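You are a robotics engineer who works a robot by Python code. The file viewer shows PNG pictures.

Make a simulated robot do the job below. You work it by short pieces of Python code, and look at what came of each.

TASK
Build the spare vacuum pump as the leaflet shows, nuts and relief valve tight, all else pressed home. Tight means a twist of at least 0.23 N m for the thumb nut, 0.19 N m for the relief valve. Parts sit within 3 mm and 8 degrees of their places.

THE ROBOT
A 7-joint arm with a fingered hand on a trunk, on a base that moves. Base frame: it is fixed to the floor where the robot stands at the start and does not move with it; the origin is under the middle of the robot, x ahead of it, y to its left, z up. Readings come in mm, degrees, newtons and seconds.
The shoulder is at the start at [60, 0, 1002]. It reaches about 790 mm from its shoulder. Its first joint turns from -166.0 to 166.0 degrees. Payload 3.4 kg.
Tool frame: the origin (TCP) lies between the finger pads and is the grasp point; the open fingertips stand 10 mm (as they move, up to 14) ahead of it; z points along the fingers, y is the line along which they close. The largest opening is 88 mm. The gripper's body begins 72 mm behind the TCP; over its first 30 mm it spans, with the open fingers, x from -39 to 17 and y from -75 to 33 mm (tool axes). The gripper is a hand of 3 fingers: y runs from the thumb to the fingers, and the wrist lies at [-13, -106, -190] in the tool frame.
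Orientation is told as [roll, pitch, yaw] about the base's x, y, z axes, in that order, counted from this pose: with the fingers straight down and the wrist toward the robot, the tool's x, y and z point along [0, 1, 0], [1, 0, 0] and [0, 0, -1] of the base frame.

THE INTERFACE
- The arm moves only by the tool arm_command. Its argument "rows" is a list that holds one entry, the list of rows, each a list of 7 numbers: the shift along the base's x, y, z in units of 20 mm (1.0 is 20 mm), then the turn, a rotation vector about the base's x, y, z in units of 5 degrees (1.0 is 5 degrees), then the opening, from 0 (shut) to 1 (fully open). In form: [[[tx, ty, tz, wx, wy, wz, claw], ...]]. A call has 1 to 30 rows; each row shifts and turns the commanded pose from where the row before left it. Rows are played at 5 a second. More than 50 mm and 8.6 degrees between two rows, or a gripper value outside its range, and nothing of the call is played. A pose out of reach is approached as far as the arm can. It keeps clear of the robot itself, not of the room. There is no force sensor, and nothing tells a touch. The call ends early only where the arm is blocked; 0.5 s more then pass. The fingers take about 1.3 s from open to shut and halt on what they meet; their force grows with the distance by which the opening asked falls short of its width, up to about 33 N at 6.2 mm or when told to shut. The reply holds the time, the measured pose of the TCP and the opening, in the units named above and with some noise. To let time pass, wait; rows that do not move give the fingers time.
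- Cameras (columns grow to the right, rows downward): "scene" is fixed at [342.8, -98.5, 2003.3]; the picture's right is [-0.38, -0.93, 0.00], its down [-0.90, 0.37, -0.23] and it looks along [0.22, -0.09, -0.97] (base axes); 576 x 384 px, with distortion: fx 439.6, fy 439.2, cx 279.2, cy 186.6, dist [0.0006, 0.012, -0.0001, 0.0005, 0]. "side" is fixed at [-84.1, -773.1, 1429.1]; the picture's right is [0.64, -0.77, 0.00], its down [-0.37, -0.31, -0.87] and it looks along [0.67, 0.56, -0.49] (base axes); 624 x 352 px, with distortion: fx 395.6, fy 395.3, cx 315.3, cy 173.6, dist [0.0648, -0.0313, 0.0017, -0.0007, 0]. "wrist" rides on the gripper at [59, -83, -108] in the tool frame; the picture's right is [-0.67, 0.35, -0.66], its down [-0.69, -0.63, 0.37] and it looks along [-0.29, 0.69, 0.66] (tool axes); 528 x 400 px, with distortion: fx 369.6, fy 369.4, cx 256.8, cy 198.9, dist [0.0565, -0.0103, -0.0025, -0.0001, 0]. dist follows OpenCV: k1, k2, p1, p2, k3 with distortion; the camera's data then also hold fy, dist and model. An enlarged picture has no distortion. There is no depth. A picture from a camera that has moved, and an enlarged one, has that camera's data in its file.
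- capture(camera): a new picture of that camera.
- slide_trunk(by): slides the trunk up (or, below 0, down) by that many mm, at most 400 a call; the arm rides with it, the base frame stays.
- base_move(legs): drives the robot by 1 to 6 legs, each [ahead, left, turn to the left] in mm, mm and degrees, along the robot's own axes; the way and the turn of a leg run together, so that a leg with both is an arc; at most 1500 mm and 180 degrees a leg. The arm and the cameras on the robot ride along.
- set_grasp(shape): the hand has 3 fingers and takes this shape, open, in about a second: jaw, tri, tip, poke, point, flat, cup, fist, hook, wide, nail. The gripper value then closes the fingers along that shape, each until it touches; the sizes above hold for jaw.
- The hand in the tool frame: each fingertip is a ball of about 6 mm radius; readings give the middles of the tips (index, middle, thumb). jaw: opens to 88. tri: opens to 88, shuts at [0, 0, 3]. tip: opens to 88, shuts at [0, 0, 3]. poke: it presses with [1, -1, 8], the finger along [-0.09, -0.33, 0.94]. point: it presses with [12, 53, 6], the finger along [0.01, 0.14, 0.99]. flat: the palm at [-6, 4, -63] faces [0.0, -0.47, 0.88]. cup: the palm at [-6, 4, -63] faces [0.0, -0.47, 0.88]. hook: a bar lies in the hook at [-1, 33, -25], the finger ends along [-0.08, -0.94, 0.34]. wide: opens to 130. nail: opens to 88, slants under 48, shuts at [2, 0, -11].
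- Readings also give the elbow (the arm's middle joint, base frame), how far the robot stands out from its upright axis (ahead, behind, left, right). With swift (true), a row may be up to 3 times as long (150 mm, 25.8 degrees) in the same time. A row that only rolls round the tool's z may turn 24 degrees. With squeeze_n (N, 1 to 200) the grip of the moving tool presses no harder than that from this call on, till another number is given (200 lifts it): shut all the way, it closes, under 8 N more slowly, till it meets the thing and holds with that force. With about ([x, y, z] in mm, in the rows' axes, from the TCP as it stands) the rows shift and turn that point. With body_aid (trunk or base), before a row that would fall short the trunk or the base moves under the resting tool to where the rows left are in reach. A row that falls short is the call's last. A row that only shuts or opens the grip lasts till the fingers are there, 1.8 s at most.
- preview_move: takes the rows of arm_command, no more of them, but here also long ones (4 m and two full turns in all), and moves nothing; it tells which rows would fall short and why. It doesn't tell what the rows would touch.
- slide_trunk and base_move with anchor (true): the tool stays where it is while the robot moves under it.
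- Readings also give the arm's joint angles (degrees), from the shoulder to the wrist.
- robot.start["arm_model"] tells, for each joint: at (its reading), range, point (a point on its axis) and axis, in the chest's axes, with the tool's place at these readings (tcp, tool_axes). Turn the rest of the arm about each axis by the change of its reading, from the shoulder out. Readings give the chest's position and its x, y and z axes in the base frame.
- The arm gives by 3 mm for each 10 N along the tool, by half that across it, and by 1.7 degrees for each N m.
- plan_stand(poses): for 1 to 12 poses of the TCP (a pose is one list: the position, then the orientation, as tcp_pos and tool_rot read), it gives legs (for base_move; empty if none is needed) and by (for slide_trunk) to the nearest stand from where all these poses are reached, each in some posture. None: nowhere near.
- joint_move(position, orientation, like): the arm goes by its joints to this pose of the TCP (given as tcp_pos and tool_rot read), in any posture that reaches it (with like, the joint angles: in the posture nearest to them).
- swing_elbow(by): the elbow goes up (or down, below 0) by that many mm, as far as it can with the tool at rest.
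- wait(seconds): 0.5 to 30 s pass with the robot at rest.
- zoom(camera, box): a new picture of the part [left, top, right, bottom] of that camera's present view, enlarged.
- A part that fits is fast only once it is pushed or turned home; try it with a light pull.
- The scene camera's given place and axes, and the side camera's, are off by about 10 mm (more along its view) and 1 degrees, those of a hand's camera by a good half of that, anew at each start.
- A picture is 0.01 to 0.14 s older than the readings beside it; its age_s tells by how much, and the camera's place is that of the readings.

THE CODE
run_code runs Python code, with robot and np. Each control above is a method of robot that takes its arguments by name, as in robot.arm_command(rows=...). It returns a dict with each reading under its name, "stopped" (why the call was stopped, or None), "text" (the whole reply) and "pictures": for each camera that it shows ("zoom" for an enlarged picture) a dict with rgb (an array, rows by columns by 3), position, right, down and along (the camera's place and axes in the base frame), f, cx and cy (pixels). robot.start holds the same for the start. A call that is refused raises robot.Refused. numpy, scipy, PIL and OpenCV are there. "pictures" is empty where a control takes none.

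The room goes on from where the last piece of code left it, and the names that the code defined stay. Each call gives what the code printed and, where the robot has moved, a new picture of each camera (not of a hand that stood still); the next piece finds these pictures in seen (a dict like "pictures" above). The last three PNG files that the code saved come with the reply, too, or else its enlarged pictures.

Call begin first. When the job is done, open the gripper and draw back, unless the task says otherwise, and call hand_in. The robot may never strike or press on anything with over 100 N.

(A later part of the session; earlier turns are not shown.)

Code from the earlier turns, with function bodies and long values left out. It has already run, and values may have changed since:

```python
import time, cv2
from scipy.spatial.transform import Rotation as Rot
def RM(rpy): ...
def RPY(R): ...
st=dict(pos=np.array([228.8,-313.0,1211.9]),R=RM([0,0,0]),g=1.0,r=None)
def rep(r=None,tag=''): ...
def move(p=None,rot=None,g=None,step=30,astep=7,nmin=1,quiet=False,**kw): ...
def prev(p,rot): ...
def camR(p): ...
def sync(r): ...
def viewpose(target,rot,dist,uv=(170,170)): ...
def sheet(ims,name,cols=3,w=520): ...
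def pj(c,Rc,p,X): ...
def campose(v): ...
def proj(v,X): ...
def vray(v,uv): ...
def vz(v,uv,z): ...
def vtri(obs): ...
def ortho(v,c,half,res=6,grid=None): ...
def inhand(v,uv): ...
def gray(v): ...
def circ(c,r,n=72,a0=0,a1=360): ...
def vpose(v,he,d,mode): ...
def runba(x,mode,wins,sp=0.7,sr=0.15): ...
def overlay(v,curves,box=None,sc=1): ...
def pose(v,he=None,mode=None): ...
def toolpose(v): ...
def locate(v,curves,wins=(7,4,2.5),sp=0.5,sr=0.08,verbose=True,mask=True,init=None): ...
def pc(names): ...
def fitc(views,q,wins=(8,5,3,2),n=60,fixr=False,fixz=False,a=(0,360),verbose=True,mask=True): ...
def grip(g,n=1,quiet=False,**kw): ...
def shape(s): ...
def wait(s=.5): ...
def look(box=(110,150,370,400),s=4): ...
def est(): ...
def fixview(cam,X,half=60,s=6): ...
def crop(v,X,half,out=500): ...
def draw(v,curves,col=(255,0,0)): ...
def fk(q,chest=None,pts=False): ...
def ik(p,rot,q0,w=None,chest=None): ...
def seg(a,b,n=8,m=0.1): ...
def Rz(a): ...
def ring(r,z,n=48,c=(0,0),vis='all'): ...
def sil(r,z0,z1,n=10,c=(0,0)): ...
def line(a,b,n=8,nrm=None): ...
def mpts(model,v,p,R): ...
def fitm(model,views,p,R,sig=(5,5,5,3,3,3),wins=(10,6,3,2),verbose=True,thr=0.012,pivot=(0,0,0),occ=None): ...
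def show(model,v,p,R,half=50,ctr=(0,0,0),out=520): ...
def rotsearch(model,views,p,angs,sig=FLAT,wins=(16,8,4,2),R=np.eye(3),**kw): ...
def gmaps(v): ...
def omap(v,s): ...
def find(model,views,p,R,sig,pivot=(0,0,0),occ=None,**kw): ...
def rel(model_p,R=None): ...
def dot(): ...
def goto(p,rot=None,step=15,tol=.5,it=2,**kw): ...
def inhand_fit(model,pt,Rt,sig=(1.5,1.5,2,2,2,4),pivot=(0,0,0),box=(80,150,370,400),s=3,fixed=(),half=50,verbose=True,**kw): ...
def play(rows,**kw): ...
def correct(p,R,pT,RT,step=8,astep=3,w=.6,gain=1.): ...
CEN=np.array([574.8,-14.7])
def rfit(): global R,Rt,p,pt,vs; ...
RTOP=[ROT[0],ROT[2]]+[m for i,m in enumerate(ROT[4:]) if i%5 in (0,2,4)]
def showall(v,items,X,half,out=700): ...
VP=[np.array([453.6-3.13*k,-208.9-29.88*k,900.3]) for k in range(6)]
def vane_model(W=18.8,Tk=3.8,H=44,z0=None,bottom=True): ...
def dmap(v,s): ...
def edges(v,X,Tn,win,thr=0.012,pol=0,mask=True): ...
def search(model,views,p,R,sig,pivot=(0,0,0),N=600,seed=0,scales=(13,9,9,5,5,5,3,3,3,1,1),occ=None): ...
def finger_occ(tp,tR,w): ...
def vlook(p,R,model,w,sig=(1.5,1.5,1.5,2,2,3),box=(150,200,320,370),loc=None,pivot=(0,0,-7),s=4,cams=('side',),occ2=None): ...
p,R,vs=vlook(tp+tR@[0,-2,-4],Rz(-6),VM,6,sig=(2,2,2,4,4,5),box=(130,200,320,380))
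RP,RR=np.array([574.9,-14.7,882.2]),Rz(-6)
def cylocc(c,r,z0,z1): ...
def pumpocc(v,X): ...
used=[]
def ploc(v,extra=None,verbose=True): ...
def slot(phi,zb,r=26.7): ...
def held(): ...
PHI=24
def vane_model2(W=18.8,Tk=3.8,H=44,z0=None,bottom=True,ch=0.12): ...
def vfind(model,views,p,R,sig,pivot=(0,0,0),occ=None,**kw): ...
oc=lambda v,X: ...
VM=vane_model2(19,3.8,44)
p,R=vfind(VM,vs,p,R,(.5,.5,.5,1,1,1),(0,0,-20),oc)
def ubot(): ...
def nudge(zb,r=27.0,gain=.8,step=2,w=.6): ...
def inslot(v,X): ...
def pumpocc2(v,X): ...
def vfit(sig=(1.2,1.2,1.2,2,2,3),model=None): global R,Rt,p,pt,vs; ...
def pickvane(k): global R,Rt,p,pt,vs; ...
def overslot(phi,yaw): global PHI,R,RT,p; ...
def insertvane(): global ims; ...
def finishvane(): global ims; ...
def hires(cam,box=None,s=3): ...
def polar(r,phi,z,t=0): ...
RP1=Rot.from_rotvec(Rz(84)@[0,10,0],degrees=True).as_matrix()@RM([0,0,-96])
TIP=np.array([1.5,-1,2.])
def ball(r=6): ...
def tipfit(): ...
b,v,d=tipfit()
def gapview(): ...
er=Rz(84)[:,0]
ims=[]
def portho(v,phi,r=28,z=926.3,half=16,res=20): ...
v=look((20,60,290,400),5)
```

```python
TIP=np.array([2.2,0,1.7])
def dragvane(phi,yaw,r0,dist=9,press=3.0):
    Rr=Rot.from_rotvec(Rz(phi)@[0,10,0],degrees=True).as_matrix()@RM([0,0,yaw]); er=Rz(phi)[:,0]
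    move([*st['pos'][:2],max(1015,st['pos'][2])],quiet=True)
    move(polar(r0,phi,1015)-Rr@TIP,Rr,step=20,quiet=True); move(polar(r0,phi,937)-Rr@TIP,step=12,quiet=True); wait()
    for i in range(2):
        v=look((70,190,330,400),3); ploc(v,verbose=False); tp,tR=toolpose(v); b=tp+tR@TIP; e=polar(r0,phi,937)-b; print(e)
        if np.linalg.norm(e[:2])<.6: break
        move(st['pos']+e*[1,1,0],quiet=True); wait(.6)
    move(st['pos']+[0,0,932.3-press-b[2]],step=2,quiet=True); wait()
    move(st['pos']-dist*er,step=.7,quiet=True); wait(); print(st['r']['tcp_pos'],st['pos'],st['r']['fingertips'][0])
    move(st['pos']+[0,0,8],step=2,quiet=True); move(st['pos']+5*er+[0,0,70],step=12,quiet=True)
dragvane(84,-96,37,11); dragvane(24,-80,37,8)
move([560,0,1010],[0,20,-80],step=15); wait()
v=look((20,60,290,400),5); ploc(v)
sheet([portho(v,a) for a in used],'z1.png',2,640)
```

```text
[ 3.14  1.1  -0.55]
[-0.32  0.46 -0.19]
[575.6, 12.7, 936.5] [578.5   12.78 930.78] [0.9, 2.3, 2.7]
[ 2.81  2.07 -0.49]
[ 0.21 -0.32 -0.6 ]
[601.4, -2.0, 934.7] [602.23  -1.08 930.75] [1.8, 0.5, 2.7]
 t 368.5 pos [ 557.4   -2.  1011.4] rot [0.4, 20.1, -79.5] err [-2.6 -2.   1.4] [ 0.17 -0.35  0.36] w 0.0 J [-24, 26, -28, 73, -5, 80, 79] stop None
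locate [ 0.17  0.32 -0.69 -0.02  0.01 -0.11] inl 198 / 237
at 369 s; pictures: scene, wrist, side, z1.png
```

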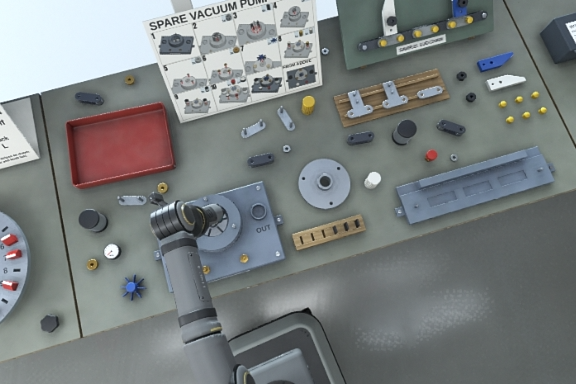

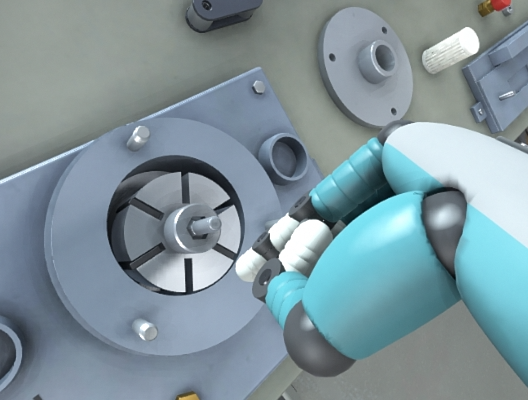

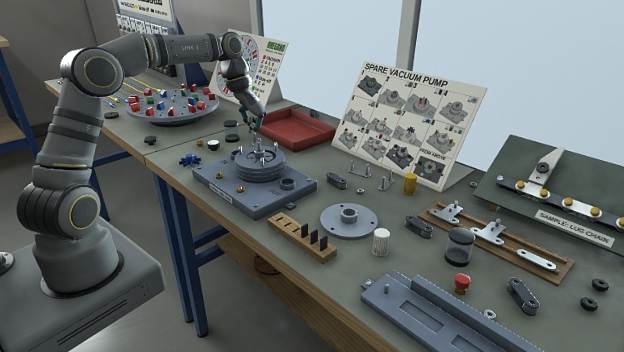

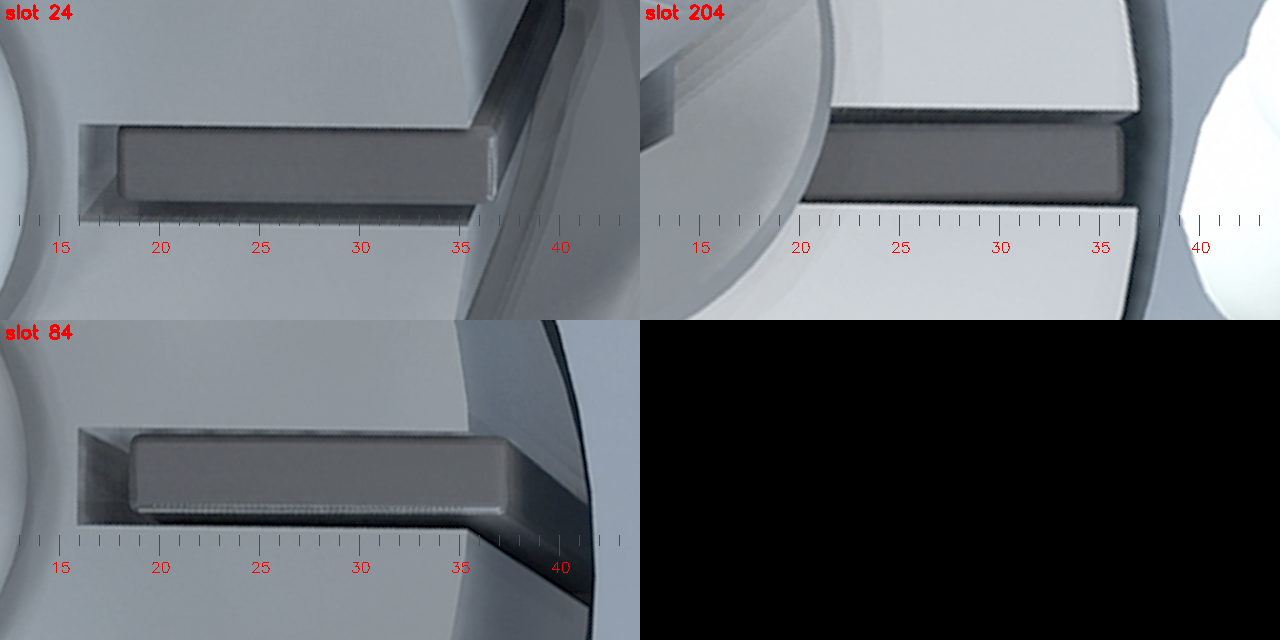

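```python
def finishvane():
    global ims
    nudge(913.5,r=26.5,step=3); vfit()
    u=ubot()
    if u[2]>916 or abs(u[1])>2: 
        ims=[show(VM,k,p,R,35,(0,0,-30),520) for k in vs]; sheet(ims,'z1.png',2,600); raise RuntimeError('not down')
    tz=toolpose(vs[0])[0][2]; nudge(u[2]-(tz-939.5),r=26.5,gain=.5,step=3); rep()
    v=look((70,190,330,400),3); d=fixview('side',[*CEN,935],45); ims=[crop(k,polar(27,PHI,935),35,520) for k in (v,d)]
    grip(.12); wait(.7); used.append(PHI)
    yaw=RPY(st['R'])[2]
    move(st['pos']+[0,0,55],step=12,quiet=True); grip(.3); grip(.17); move([*(CEN+Rz(yaw)[:2,:2]@[-25,-5]),1020],[0,0,yaw],step=20); wait()
    v=look((20,120,290,400),4); ploc(v)
    sheet(ims[-2:]+[ortho(v,[*CEN,927.3],45,6),portho(v,PHI)],'z1.png',2,600)
move(st['pos']+[0,0,20],[0,0,-80],quiet=True); shape('tri'); grip(.17)
pickvane(3); overslot(264,-6)
sheet([show(VM,k,p,R,40,(0,0,-30),600) for k in vs],'z1.png',2,600)
```

```text
tri 80.1 [[6.6, 45.6, 4.1], [-6.9, 46.9, 4.3], [0.3, -47.3, 2.1]]
grip 0.17 w 15.1 [[6.9, 13.5, 3.2], [-7.1, 13.4, 3.0], [-0.1, -12.3, 2.1]]
fit [ 444.4  -297.35  899.76] rpy [ 0.01  0.22 -6.27] inl [(66, 77), (78, 80)]
goto [ 444.31 -298.45  912.03] at [ 443.91 -298.18  911.1 ] [  0.01   0.23 -95.87] cmd [ 446.41 -295.45  909.53] w 13.9 J [-10, 26, -47, 102, -20, 44, 78]
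goto [ 444.31 -298.45  895.73] at [ 441.26 -301.32  901.4 ] [  0.07  -0.4  -95.88] cmd [ 444.31 -298.45  895.73] w 14.2 J [-10, 28, -47, 103, -20, 42, 79]
grip 0 w 0.0 [[7.2, 5.8, 3.1], [-8.5, 5.9, 3.0], [0.2, -6.6, 2.1]]
fit [ 442.   -301.8   950.03] rpy [ 6.4  -1.32 -6.3 ] inl [(76, 78), (49, 66)]
   top in tool [ 1.35  1.62 -2.6 ] rel [ 1.33  6.26 -0.21] tool [ 440.83 -300.04  947.43] w 0.0 [[7.2, 5.8, 3.1], [-7.4, 5.8, 2.7], [0.4, -6.4, 1.7]]
 t 392.4 pos [ 568.2  -41.7 1031.9] rot [0.2, 0.1, -5.9] err [-3.81 -0.45  1.9 ] [0.21 0.08 0.1 ] w 0.0 J [-19, 8, -29, 96, 8, 41, -6] stop None
locate [ 0.32  0.66 -0.16 -0.02  0.02  0.02] inl 77 / 99
fit [ 570.86  -40.33 1001.08] rpy [-3.59  2.37 82.18] inl [(73, 75), (74, 92)]
   top in tool [ 2.49 -0.51 -4.36] rel [-1.08  2.55 -2.13] tool [571.57 -43.02 996.87] w 0.0 [[7.2, 5.8, 3.1], [-7.7, 4.9, 1.4], [0.4, -6.4, 1.7]]
   bottom radial,tang,z [ 27.81   1.46 957.2 ] tilt [-3.59  2.37 -1.82]
at 395 s; pictures: scene, wrist, side, z1.png
```

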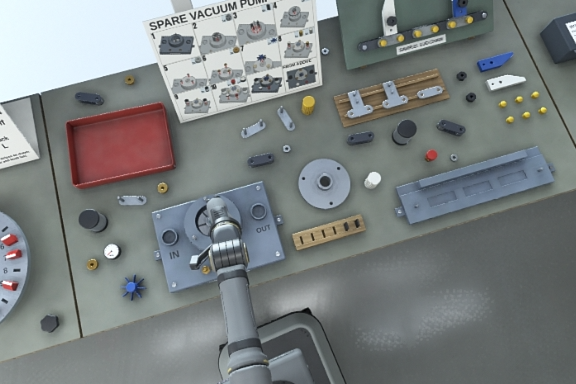

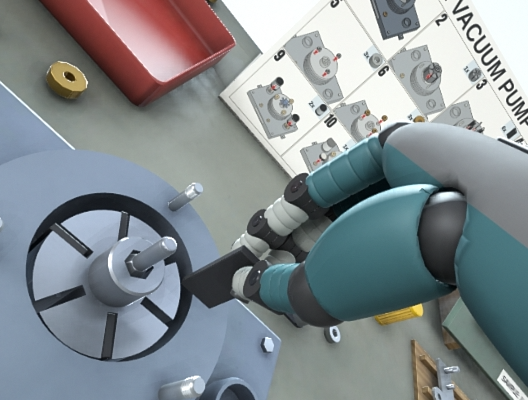

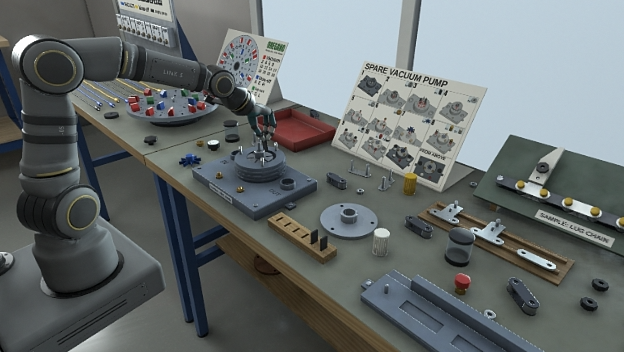

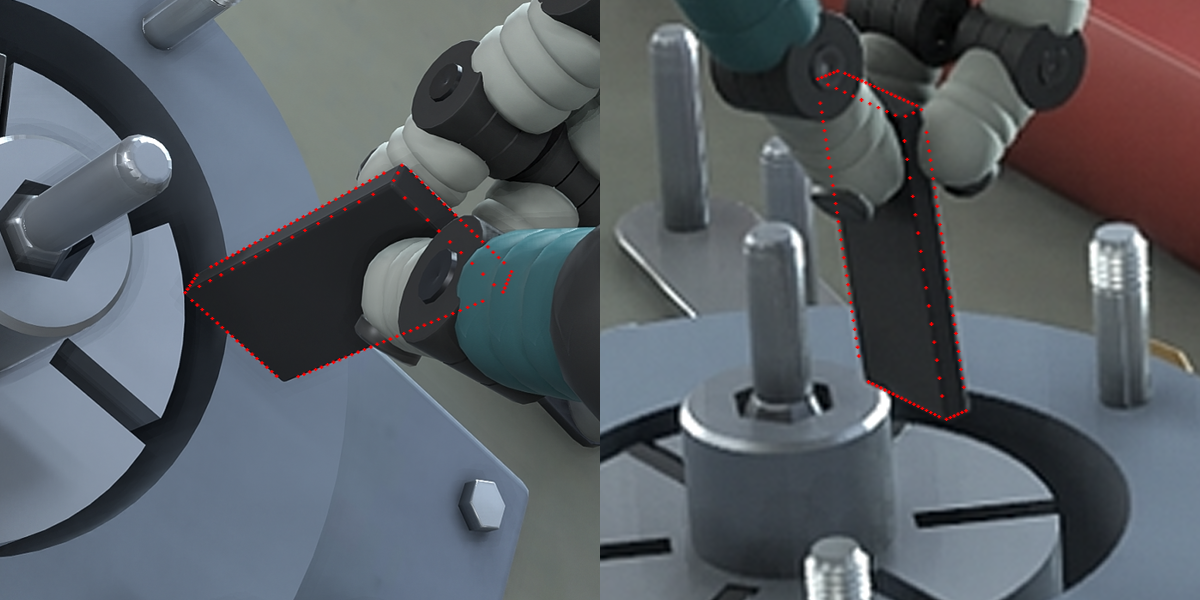

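```python
def goto(p,rot=None,step=15,tol=.5,it=2,carry=None,**kw):
    p=np.array(p,float); R=st['R'] if rot is None else (np.array(rot) if np.ndim(rot)==2 else RM(rot))
    off=np.clip(st['pos']-est()[0],-4,4)
    move(p+off,R,step=step,quiet=True,**kw); wait()
    for i in range(it):
        e=est()[0]-p
        if np.linalg.norm(e)<tol or np.linalg.norm(e)>6: break
        move(st['pos']-.8*e,quiet=True); wait(.6)
    a,b=est(); print('goto',p,'at',a,RPY(b),'cmd',st['pos'],'w',st['r']['grip_width'],'J',np.round(st['r']['joint angles']).astype(int).tolist()); return a,b
def hloc(v,names=('bore','outer','inI','outI'),occ=None,w=6,tops=('sb','sl','sr','sh')):
    cs=pc(names); X=np.concatenate([c[0] for c in cs]); Tn=np.concatenate([c[1] for c in cs])
    k=~(pumpocc(v,X)|finger_occ(*toolpose(v),w)(v,X))
    if occ: k&=~occ(v,X)
    return locate(v,[(X[k],Tn[k])]+pc(tops),wins=(8,5,3,2))
def refit_rotor():
    global RP,RR,CEN
    v=look((0,150,300,400),4); hloc(v); d=fixview('side',[*CEN,935],50); o1=finger_occ(*toolpose(v),6)
    RP,RR=fitm(RTOP,[v,d],RP,RR,(.5,.5,.05,.05,.05,1),wins=(6,4,2),occ=lambda v,X:(pumpocc(v,X)&(X[:,2]<940))|o1(v,X)); CEN=RP[:2].copy(); return v,d
CEN0=CEN.copy(); v,d=refit_rotor(); dot()
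```

```text
locate [ 0.27  0.58 -0.19 -0.    0.    0.02] inl 126 / 131
fit [574.52 -15.04 882.34] rpy [ 0.   -0.1  -6.63] inl [(158, 173), (158, 169)]
at 395 s; pictures: dot.png
```

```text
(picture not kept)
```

```python
DA=Rot.from_matrix(RR).as_euler('xyz',degrees=True)[2]+6
PHI=264+DA; RT=Rz(84+DA)
insertvane(); used[-1]=264
```

```text
locate [ 0.03 -0.45 -0.48 -0.03 -0.01  0.07] inl 134 / 150
fit [571.06 -41.93 980.02] rpy [-0.38  0.77 82.52] inl [(63, 82), (84, 97)]
   top in tool [ 2.8  -0.52 -4.31] rel [-1.63  2.46 -2.92] tool [571.57 -44.73 975.7 ] w 0.0 [[7.2, 5.8, 3.1], [-7.7, 4.9, 1.4], [0.4, -6.4, 1.7]]
   bottom radial,tang,z [ 27.7   -0.05 936.02] tilt [-0.38  0.77 -0.86]
locate [ 0.59  0.22 -0.27 -0.02 -0.    0.06] inl 127 / 146
fit [571.01 -42.05 975.04] rpy [ 0.2  -0.37 84.13] inl [(66, 81), (54, 85)]
   top in tool [ 2.75 -0.56 -4.42] rel [-1.51  2.51 -2.19] tool [571.59 -44.7  970.57] w 0.0 [[7.2, 5.8, 3.1], [-7.7, 4.9, 1.4], [0.4, -6.4, 1.7]]
   bottom radial,tang,z [ 26.94  -0.52 931.03] tilt [ 0.2  -0.37  0.76]
locate [ 0.42  0.64  0.59  0.04 -0.04 -0.01] inl 42 / 66
fit [571.66 -42.25 973.01] rpy [ 0.37 -0.9  84.04] inl [(71, 80), (43, 72)]
   top in tool [ 2.25 -0.09 -3.83] rel [-1.03  2.71 -2.19] tool [571.77 -44.39 969.12] w 0.0 [[7.2, 5.8, 3.1], [-7.7, 4.9, 1.4], [0.4, -6.4, 1.7]]
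   bottom radial,tang,z [ 26.66   0.   929.01] tilt [ 0.37 -0.9   0.67]
locate [ 1.    0.09 -0.71 -0.    0.01  0.08] inl 121 / 136
fit [571.   -41.96 969.12] rpy [-0.18 -0.58 85.5 ] inl [(55, 63), (37, 61)]
   top in tool [ 2.75 -0.88 -4.89] rel [-1.25  2.19 -0.81] tool [571.91 -44.63 964.18] w 0.0 [[7.2, 5.8, 3.1], [-7.7, 4.9, 1.4], [0.4, -6.4, 1.7]]
   bottom radial,tang,z [ 26.69  -0.27 925.11] tilt [-0.18 -0.58  2.13]
locate [ 0.46  0.63 -0.41  0.    0.02  0.07] inl 121 / 134
fit [571.25 -41.71 958.82] rpy [-0.64  0.06 86.88] inl [(38, 47), (38, 47)]
   top in tool [ 3.11 -1.28 -5.56] rel [-1.86  1.75  0.55] tool [572.57 -44.74 953.22] w 0.0 [[7.2, 5.8, 3.1], [-7.7, 4.9, 1.4], [0.4, -6.4, 1.7]]
   bottom radial,tang,z [ 26.87   0.32 914.81] tilt [-0.64  0.06  3.5 ]
 t 404.8 pos [572.6 -45.2 940.8] rot [1.8, -2.4, -3.7] err [-2.35 -2.77  2.64] [0.23 0.01 0.18] w 0.0 J [-12, 13, -22, 108, 25, 22, -24] stop None
grip 0.12 w 8.5 [[7.2, 10.6, 3.9], [-8.2, 11.0, 3.1], [-0.9, -12.0, 3.0]]
grip 0.3 w 23.5 [[6.8, 18.7, 3.7], [-6.6, 18.2, 4.2], [0.1, -20.6, 2.1]]
grip 0.17 w 12.8 [[6.7, 10.8, 3.2], [-7.5, 10.7, 1.8], [0.5, -8.9, 1.6]]
 t 411.8 pos [ 546.8  -21.8 1022.7] rot [0.3, 0.0, -3.6] err [-2.44 -3.45  2.7 ] [ 0.3  -0.02  0.27] w 15.2 J [-20, 2, -25, 104, 3, 38, -3] stop None
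locate [ 0.5  -0.32 -0.67 -0.    0.01 -0.  ] inl 295 / 312
at 412 s; pictures: scene, wrist, side, z1.png
```

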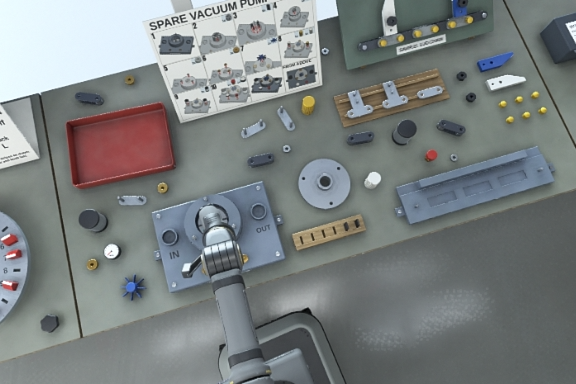

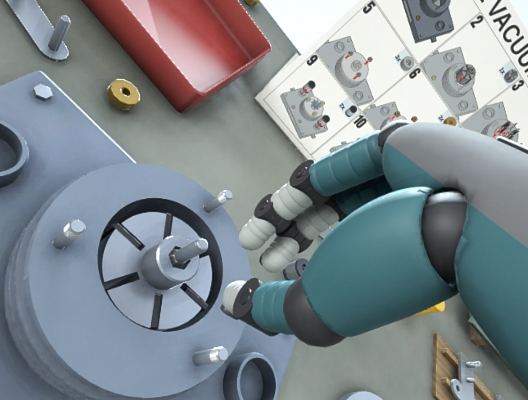

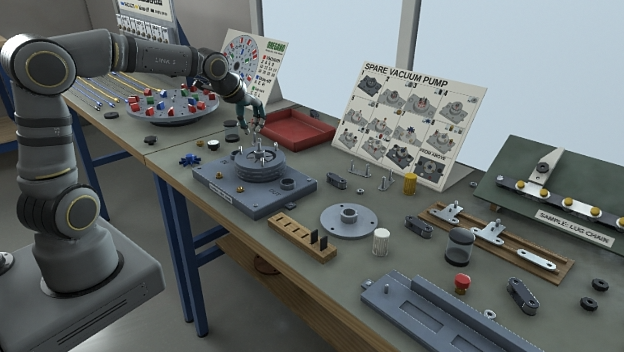

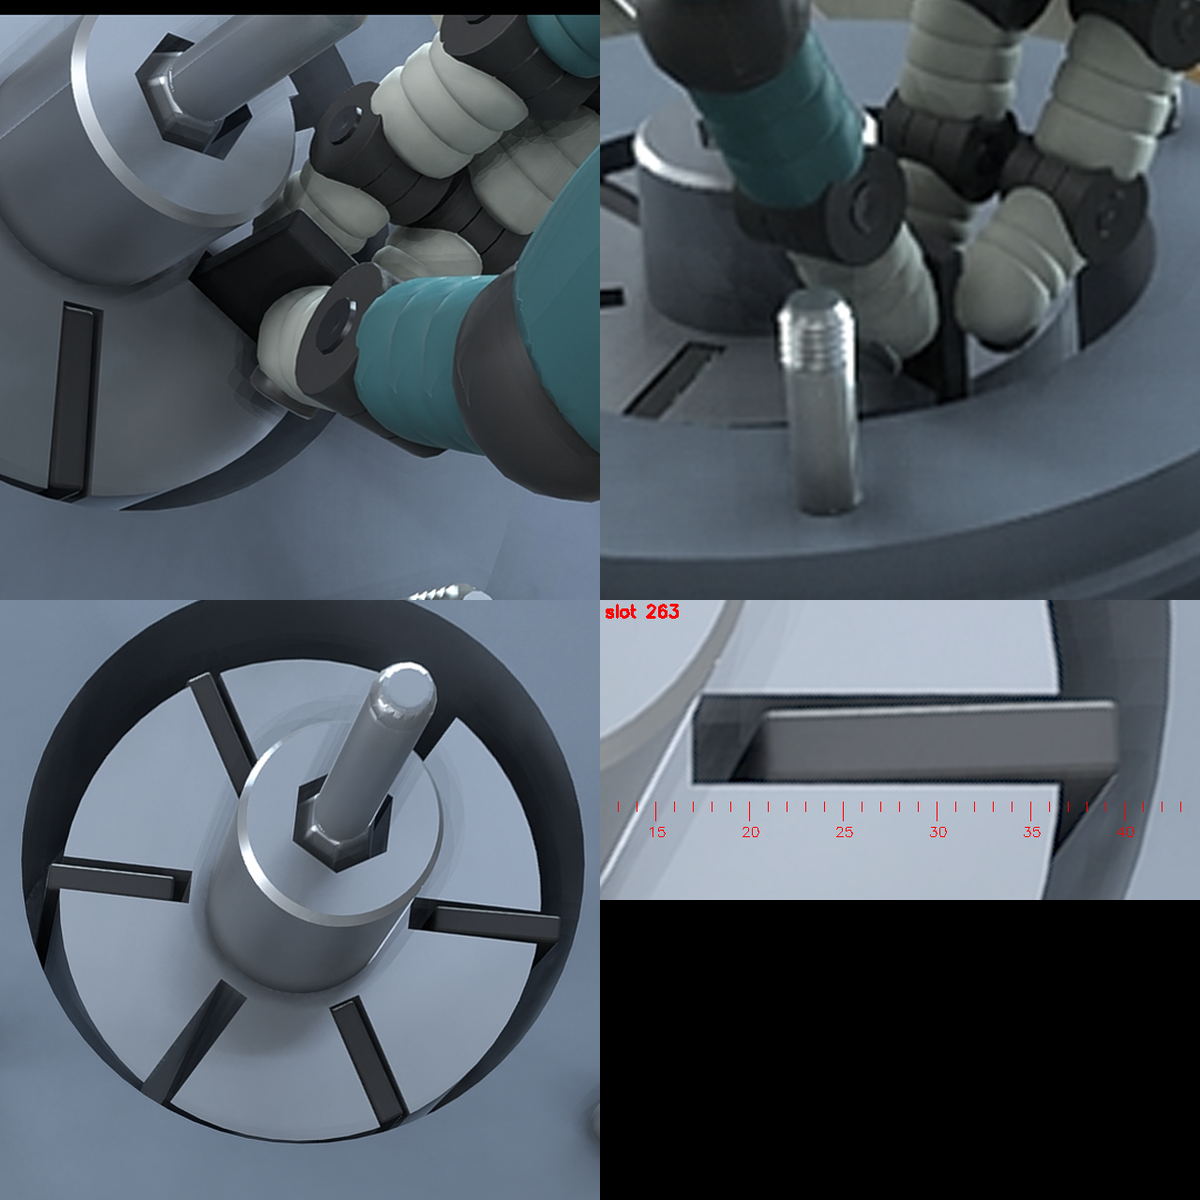

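```python
v,d=refit_rotor(); DA=Rot.from_matrix(RR).as_euler('xyz',degrees=True)[2]+6
grip(.3); grip(.18); wait()
pickvane(4); overslot(144+DA,54+DA)
sheet([show(VM,k,p,R,40,(0,0,-30),600) for k in vs],'z1.png',2,600)
```

```text
locate [ 0.47 -0.27 -0.63  0.    0.   -0.03] inl 177 / 187
fit [574.54 -15.04 882.36] rpy [-0.01 -0.14 -6.66] inl [(167, 177), (155, 166)]
grip 0.3 w 25.9 [[6.7, 19.4, 2.8], [-6.6, 19.2, 3.4], [-0.3, -19.2, 1.9]]
grip 0.18 w 17.0 [[6.7, 12.9, 3.0], [-7.6, 12.3, 3.5], [-0.4, -13.0, 2.1]]
fit [ 442.28 -329.2   900.81] rpy [ 1.18 -0.69 -6.67] inl [(60, 74), (29, 32)]
goto [ 441.68 -329.31  912.55] at [ 440.61 -330.33  913.3 ] [  0.22  -0.1  -95.83] cmd [ 444.33 -328.04  911.29] w 17.0 J [-3, 28, -44, 99, -19, 43, 74]
goto [ 441.68 -329.31  896.25] at [ 442.49 -328.99  896.22] [  0.23  -0.13 -95.93] cmd [ 443.98 -327.71  893.15] w 16.8 J [-2, 30, -43, 100, -19, 40, 75]
grip 0 w 2.1 [[7.0, 6.1, 3.2], [-7.6, 4.9, 3.1], [0.2, -7.0, 2.1]]
fit [ 439.77 -330.76  948.35] rpy [ 5.52 -1.69 -8.03] inl [(72, 80), (62, 70)]
   top in tool [-2.37  2.04 -2.66] rel [ 1.49  5.59 -2.04] tool [ 442.34 -328.98  945.69] w 1.3 [[7.0, 6.1, 3.2], [-7.0, 5.1, 3.0], [0.1, -8.3, 2.2]]
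 t 437.5 pos [ 553.1   -0.1 1031.4] rot [-0.1, -0.2, 53.6] err [-0.02 -1.    1.4 ] [ 0.1  -0.2   0.26] w 1.3 J [-9, 18, -27, 83, 46, 72, -82] stop None
locate [ 0.75  0.52 -0.29 -0.07 -0.    0.02] inl 122 / 135
fit [ 549.33   -0.19 1002.26] rpy [ -2.32   3.2  142.78] inl [(65, 80), (97, 97)]
   top in tool [-0.62 -0.68 -5.49] rel [-1.77  3.08 -2.27] tool [549.63   1.05 996.85] w 1.9 [[8.3, 5.3, 3.0], [-7.6, 4.0, 3.1], [0.1, -8.3, 2.2]]
   bottom radial,tang,z [ 26.61   1.39 958.36] tilt [-2.32  3.2  -0.56]
at 440 s; pictures: scene, wrist, side, z1.png
```

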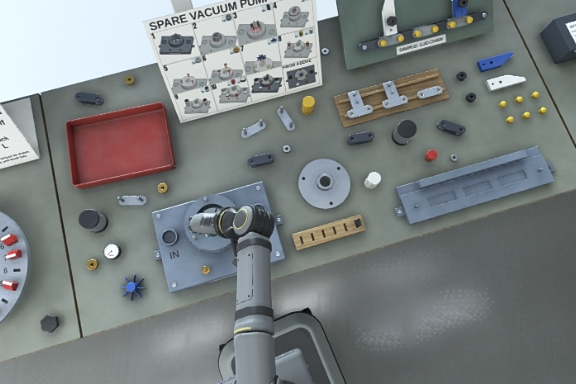

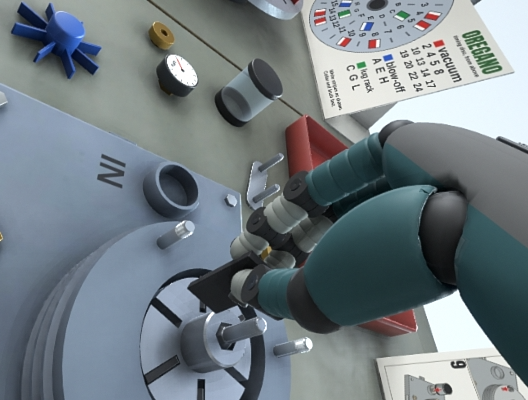

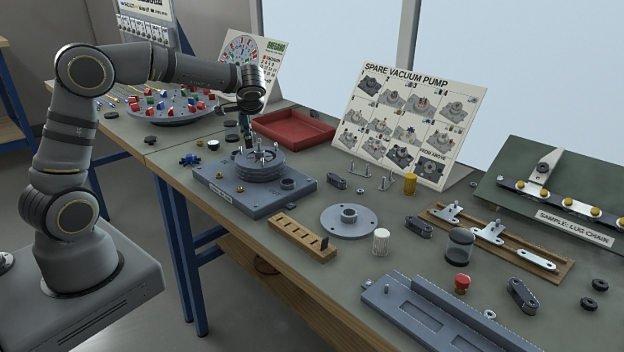

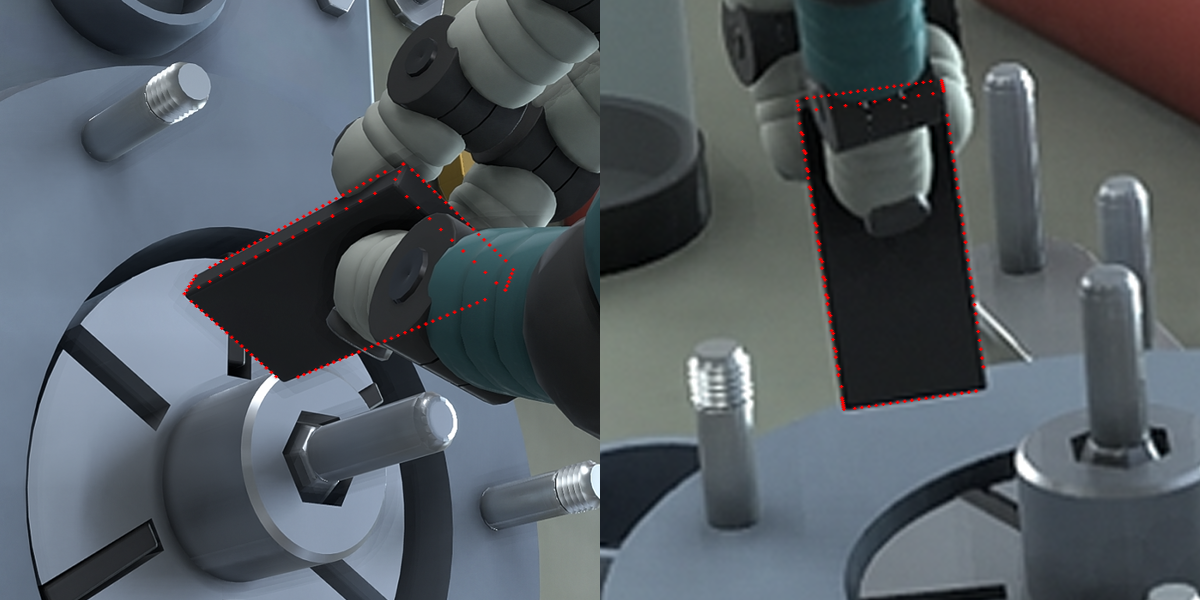

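```python
insertvane(); used[-1]=144
```

```text
locate [0.35 0.97 0.31 0.03 0.01 0.01] inl 105 / 106
fit [552.94   1.53 979.45] rpy [  1.35  -0.53 145.67] inl [(67, 83), (94, 97)]
   top in tool [-0.83 -0.12 -4.78] rel [-1.17  4.35  0.07] tool [552.35   2.38 974.72] w 0.8 [[8.3, 5.3, 3.0], [-7.6, 4.0, 3.1], [0.1, -8.3, 2.2]]
   bottom radial,tang,z [ 27.59   0.65 935.46] tilt [ 1.35 -0.53  2.34]
locate [-0.    0.94  0.08  0.02  0.01  0.04] inl 93 / 95
fit [552.39   0.66 975.24] rpy [ -0.1   -0.38 143.87] inl [(77, 84), (94, 96)]
   top in tool [-0.76 -0.58 -5.2 ] rel [-0.95  4.11  0.41] tool [552.25   1.95 970.11] w 0.8 [[8.3, 5.3, 3.0], [-7.6, 4.0, 3.1], [0.1, -8.3, 2.2]]
   bottom radial,tang,z [ 27.43   0.56 931.23] tilt [-0.1  -0.38  0.53]
locate [ 0.59  0.24  0.26 -0.02 -0.07 -0.  ] inl 90 / 95
fit [553.42   0.57 973.85] rpy [ -0.71  -1.48 141.37] inl [(74, 85), (89, 92)]
   top in tool [-1.08 -0.55 -5.18] rel [-0.03  3.44 -2.08] tool [553.     2.03 968.75] w 1.2 [[6.2, 5.4, 2.8], [-7.6, 4.0, 3.1], [0.1, -8.3, 2.2]]
   bottom radial,tang,z [ 27.39  -0.49 929.86] tilt [-0.71 -1.48 -1.96]
locate [ 0.59  0.26  0.24 -0.02 -0.07 -0.  ] inl 90 / 94
fit [553.41   0.57 973.89] rpy [ -0.71  -1.44 141.42] inl [(76, 86), (90, 92)]
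   top in tool [-1.06 -0.54 -5.18] rel [-0.07  3.44 -2.03] tool [553.01   2.01 968.79] w 1.2 [[6.2, 5.4, 2.8], [-7.6, 4.0, 3.1], [0.1, -8.3, 2.2]]
   bottom radial,tang,z [ 27.36  -0.49 929.89] tilt [-0.71 -1.44 -1.91]
locate [ 0.27  0.29 -0.34 -0.05 -0.03  0.02] inl 92 / 96
fit [555.12   1.08 971.48] rpy [  2.96  -1.07 143.62] inl [(46, 75), (79, 92)]
   top in tool [-1.29  1.21 -2.82] rel [-0.3   7.1   0.18] tool [553.43   1.08 968.61] w 0.0 [[7.2, 4.7, 3.3], [-7.6, 4.0, 3.1], [0.1, -8.3, 2.2]]
   bottom radial,tang,z [ 26.03   0.94 927.53] tilt [ 2.96 -1.07  0.29]
locate [ 0.61  0.74 -0.09  0.   -0.05  0.07] inl 90 / 95
fit [553.8    0.78 977.09] rpy [  0.74  -3.19 144.9 ] inl [(77, 86), (91, 93)]
   top in tool [-1.19 -0.06 -5.17] rel [1.96 4.96 1.5 ] tool [553.01   1.91 971.96] w 0.9 [[7.2, 4.7, 3.3], [-6.6, 5.7, 2.9], [0.5, -7.0, 1.4]]
   bottom radial,tang,z [ 28.52   0.33 933.14] tilt [ 0.74 -3.19  1.57]
locate [ 0.01 -0.24 -0.43 -0.08  0.01  0.05] inl 86 / 89
fit [554.23  -1.03 968.39] rpy [ -1.47  -3.05 144.36] inl [(54, 62), (62, 68)]
   top in tool [-1.13 -0.62 -5.61] rel [1.76 2.69 0.94] tool [553.83   0.54 962.87] w 1.0 [[7.2, 4.7, 3.3], [-6.6, 5.7, 2.9], [0.5, -7.0, 1.4]]
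   bottom radial,tang,z [ 27.04  -0.2  924.44] tilt [-1.47 -3.05  1.03]
locate [ 0.74 -0.3   0.09 -0.05 -0.03 -0.01] inl 62 / 67
fit [554.54  -0.79 958.  ] rpy [ -1.04  -2.57 142.25] inl [(39, 46), (50, 52)]
   top in tool [-0.62 -0.99 -5.66] rel [ 1.16  3.06 -1.15] tool [554.77   0.77 952.44] w 1.2 [[7.2, 4.7, 3.3], [-7.4, 4.6, 2.8], [0.9, -8.2, 1.4]]
   bottom radial,tang,z [ 26.52  -0.33 914.03] tilt [-1.04 -2.57 -1.08]
 t 454.0 pos [554.4   0.9 939.8] rot [1.4, -4.2, 53.3] err [-1.38 -2.06  2.26] [-0.09  0.45  0.03] w 2.2 J [-6, 24, -26, 95, 58, 63, -97] stop None
grip 0.12 w 11.1 [[7.0, 10.9, 2.7], [-6.7, 10.9, 2.8], [-0.4, -11.7, 1.5]]
grip 0.3 w 26.9 [[7.0, 19.1, 2.7], [-7.0, 18.7, 3.5], [0.1, -20.3, 1.9]]
grip 0.17 w 16.7 [[7.1, 12.8, 3.0], [-6.7, 13.3, 3.2], [-0.4, -13.8, 2.1]]
 t 460.7 pos [ 562.4  -41.3 1020.8] rot [0.3, 0.2, 53.4] err [-1.2  -3.23  0.8 ] [0.02 0.36 0.1 ] w 16.6 J [-3, 24, -29, 78, 49, 76, -86] stop None
locate [ 0.28 -0.36 -0.19 -0.03 -0.02  0.03] inl 307 / 334
at 461 s; pictures: scene, wrist, side, z1.png
```

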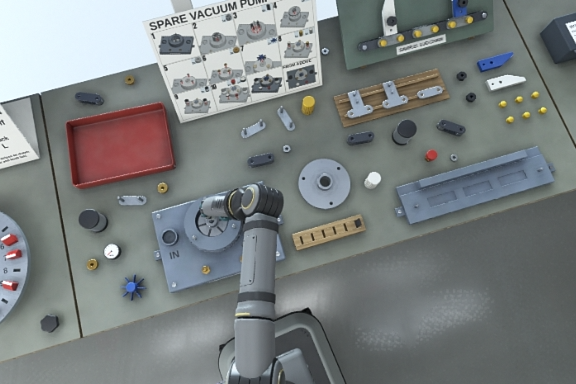

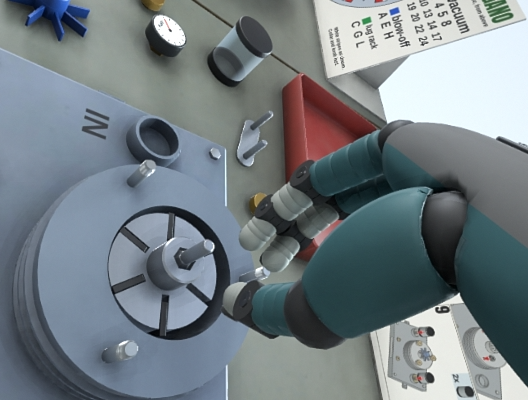

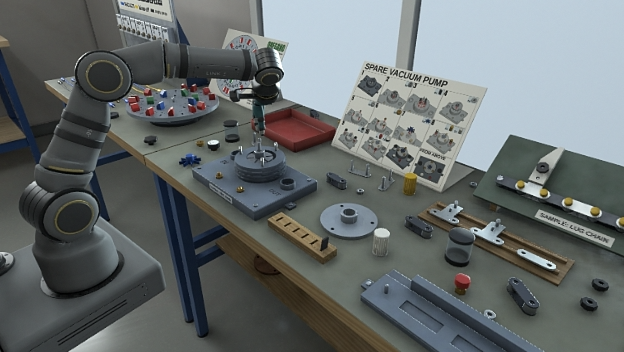

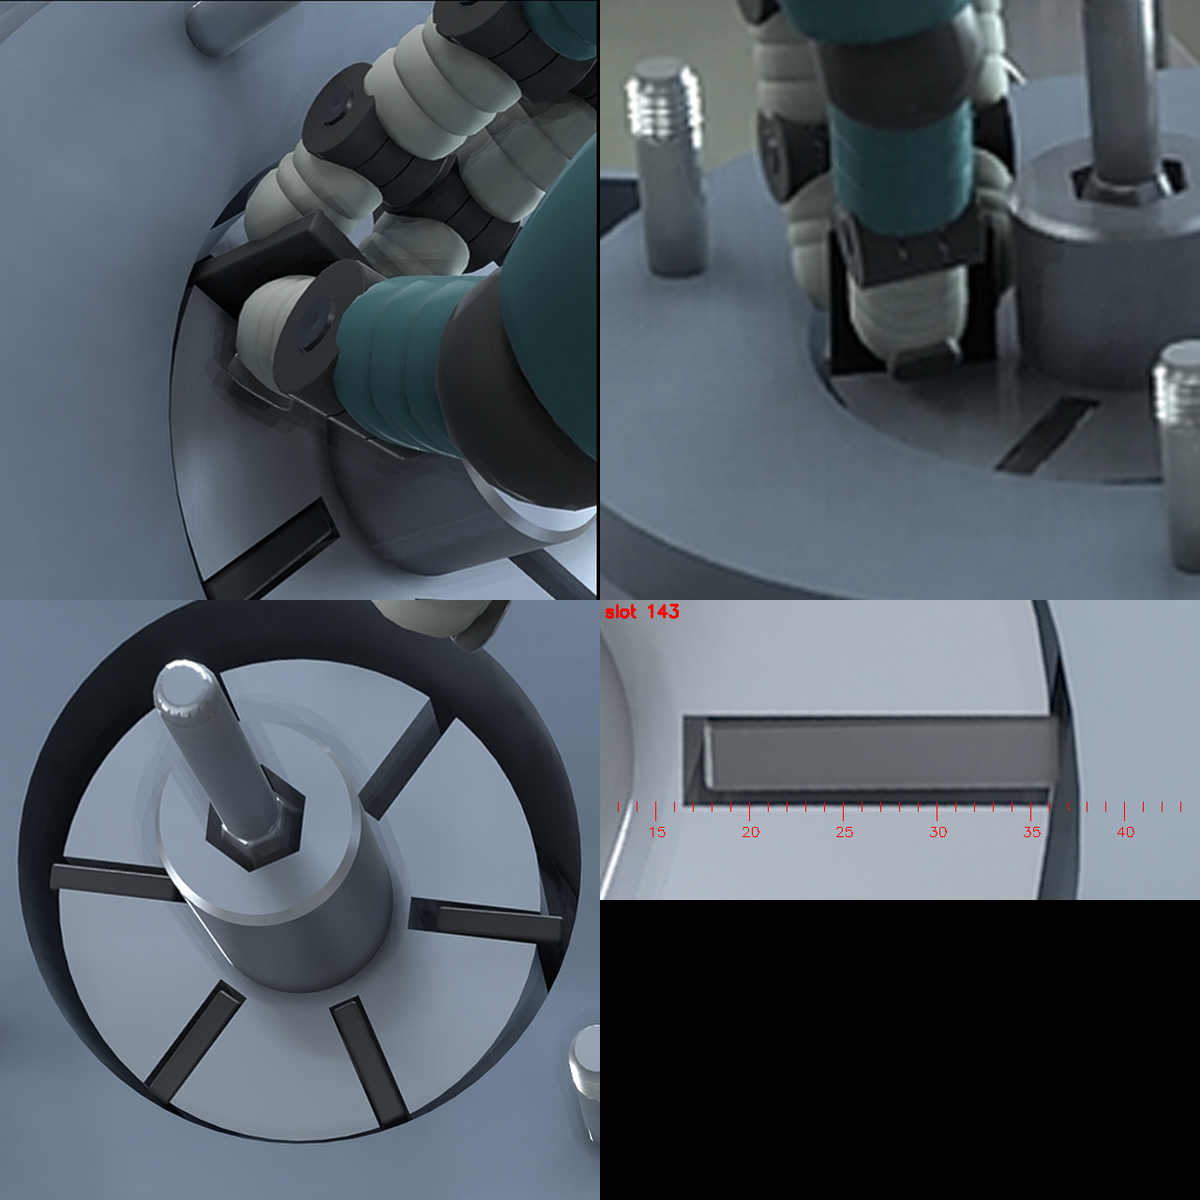

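```python
v,d=refit_rotor(); DA=Rot.from_matrix(RR).as_euler('xyz',degrees=True)[2]+6
move([540,-120,1020],[0,0,-30],step=25,quiet=True)
pickvane(5); overslot(324+DA,54+DA)
sheet([show(VM,k,p,R,40,(0,0,-30),600) for k in vs],'z1.png',2,600)
```

```text
locate [ 0.29 -0.38 -0.12 -0.03 -0.01  0.03] inl 177 / 190
fit [574.53 -15.06 882.39] rpy [ 0.05 -0.15 -6.68] inl [(161, 174), (157, 168)]
fit [ 437.45 -362.    899.17] rpy [ 3.89  1.31 -6.25] inl [(54, 60), (54, 74)]
Traceback (most recent call last):
  File "code68", line 4, in <module>
    pickvane(5); overslot(324+DA,54+DA)
    ~~~~~~~~^^^
  File "code53", line 9, in pickvane
    if np.linalg.norm(p-VP[k])>2.5: sheet([show(VR,q,p,R,35,(0,0,-12),520) for q in (v,d)],'z1.png',2,520); raise RuntimeError('vane not there')
                                                                                                            ^^^^^^^^^^^^^^^^^^^^^^^^^^^^^^^^^^^^
RuntimeError: vane not there
at 468 s; pictures: scene, wrist, side, z1.png
```

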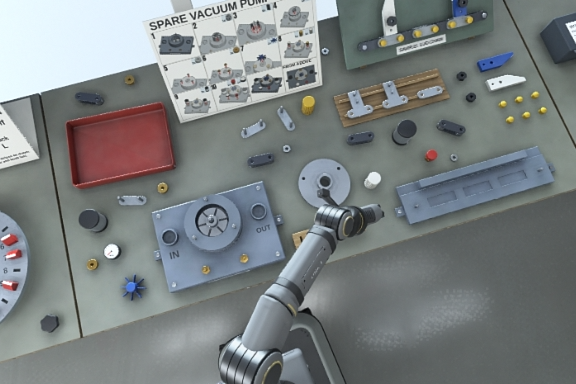

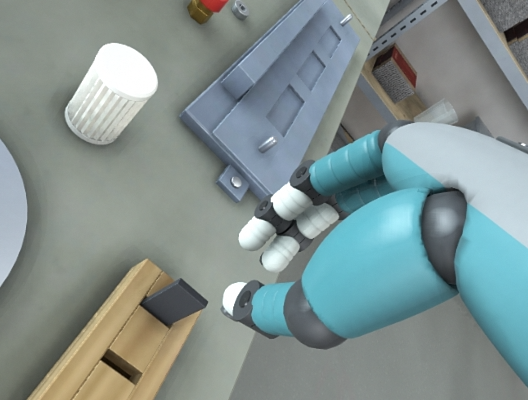

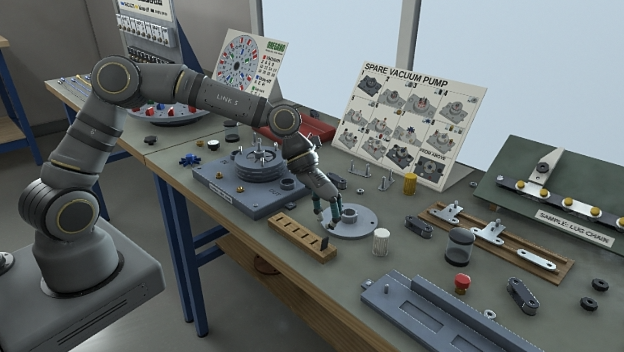

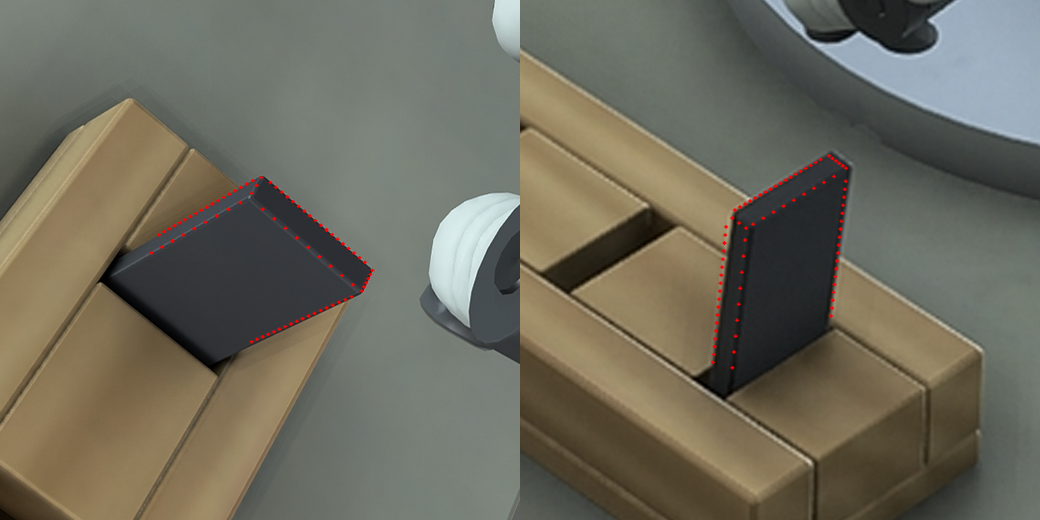

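```python
VP[5]=np.array([437.7,-361.3,899.8])
pickvane(5); overslot(324+DA,54+DA)
sheet([show(VM,k,p,R,40,(0,0,-30),600) for k in vs],'z1.png',2,600)
```

```text
fit [ 437.84 -363.05  900.33] rpy [ 8.58 -0.7  -6.29] inl [(71, 76), (65, 75)]
goto [ 437.77 -362.67  912.06] at [ 438.58 -363.12  911.9 ] [  0.09   0.13 -95.84] cmd [ 439.75 -360.48  909.63] w 16.6 J [-5, 37, -55, 94, -1, 41, 58]
goto [ 437.77 -362.67  895.76] at [ 437.15 -363.03  895.54] [  0.07   0.15 -95.85] cmd [ 438.94 -360.03  893.5 ] w 16.6 J [-4, 39, -54, 95, 0, 39, 59]
grip 0 w 0.5 [[6.6, 6.1, 3.2], [-7.9, 5.8, 2.6], [0.1, -7.9, 3.8]]
fit [ 436.17 -364.08  949.19] rpy [ 5.08 -1.41 -6.2 ] inl [(74, 77), (55, 69)]
   top in tool [-0.81  1.58 -2.38] rel [ 1.31  4.94 -0.19] tool [ 437.14 -362.59  946.82] w 0.3 [[6.6, 6.1, 3.2], [-7.9, 5.8, 2.6], [0.1, -7.9, 3.8]]
 t 488.6 pos [ 594.1  -31.5 1031.5] rot [0.1, -0.2, 53.5] err [-1.84 -0.49  1.5 ] [ 0.22 -0.04  0.18] w 0.3 J [1, 30, -23, 66, 48, 78, -81] stop None
locate [ 0.26  0.26 -1.28 -0.05  0.01  0.04] inl 159 / 180
fit [ 593.67  -33.04 1003.04] rpy [ -2.03   0.24 142.34] inl [(71, 86), (90, 96)]
   top in tool [-0.25  0.04 -3.93] rel [ 1.11  2.87 -1.14] tool [593.73 -32.72 999.11] w 0.3 [[6.6, 6.1, 3.2], [-7.9, 5.8, 2.6], [0.1, -7.9, 3.8]]
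   bottom radial,tang,z [ 26.3   -1.43 959.06] tilt [-2.03  0.24 -0.98]
at 491 s; pictures: scene, wrist, side, z1.png
```

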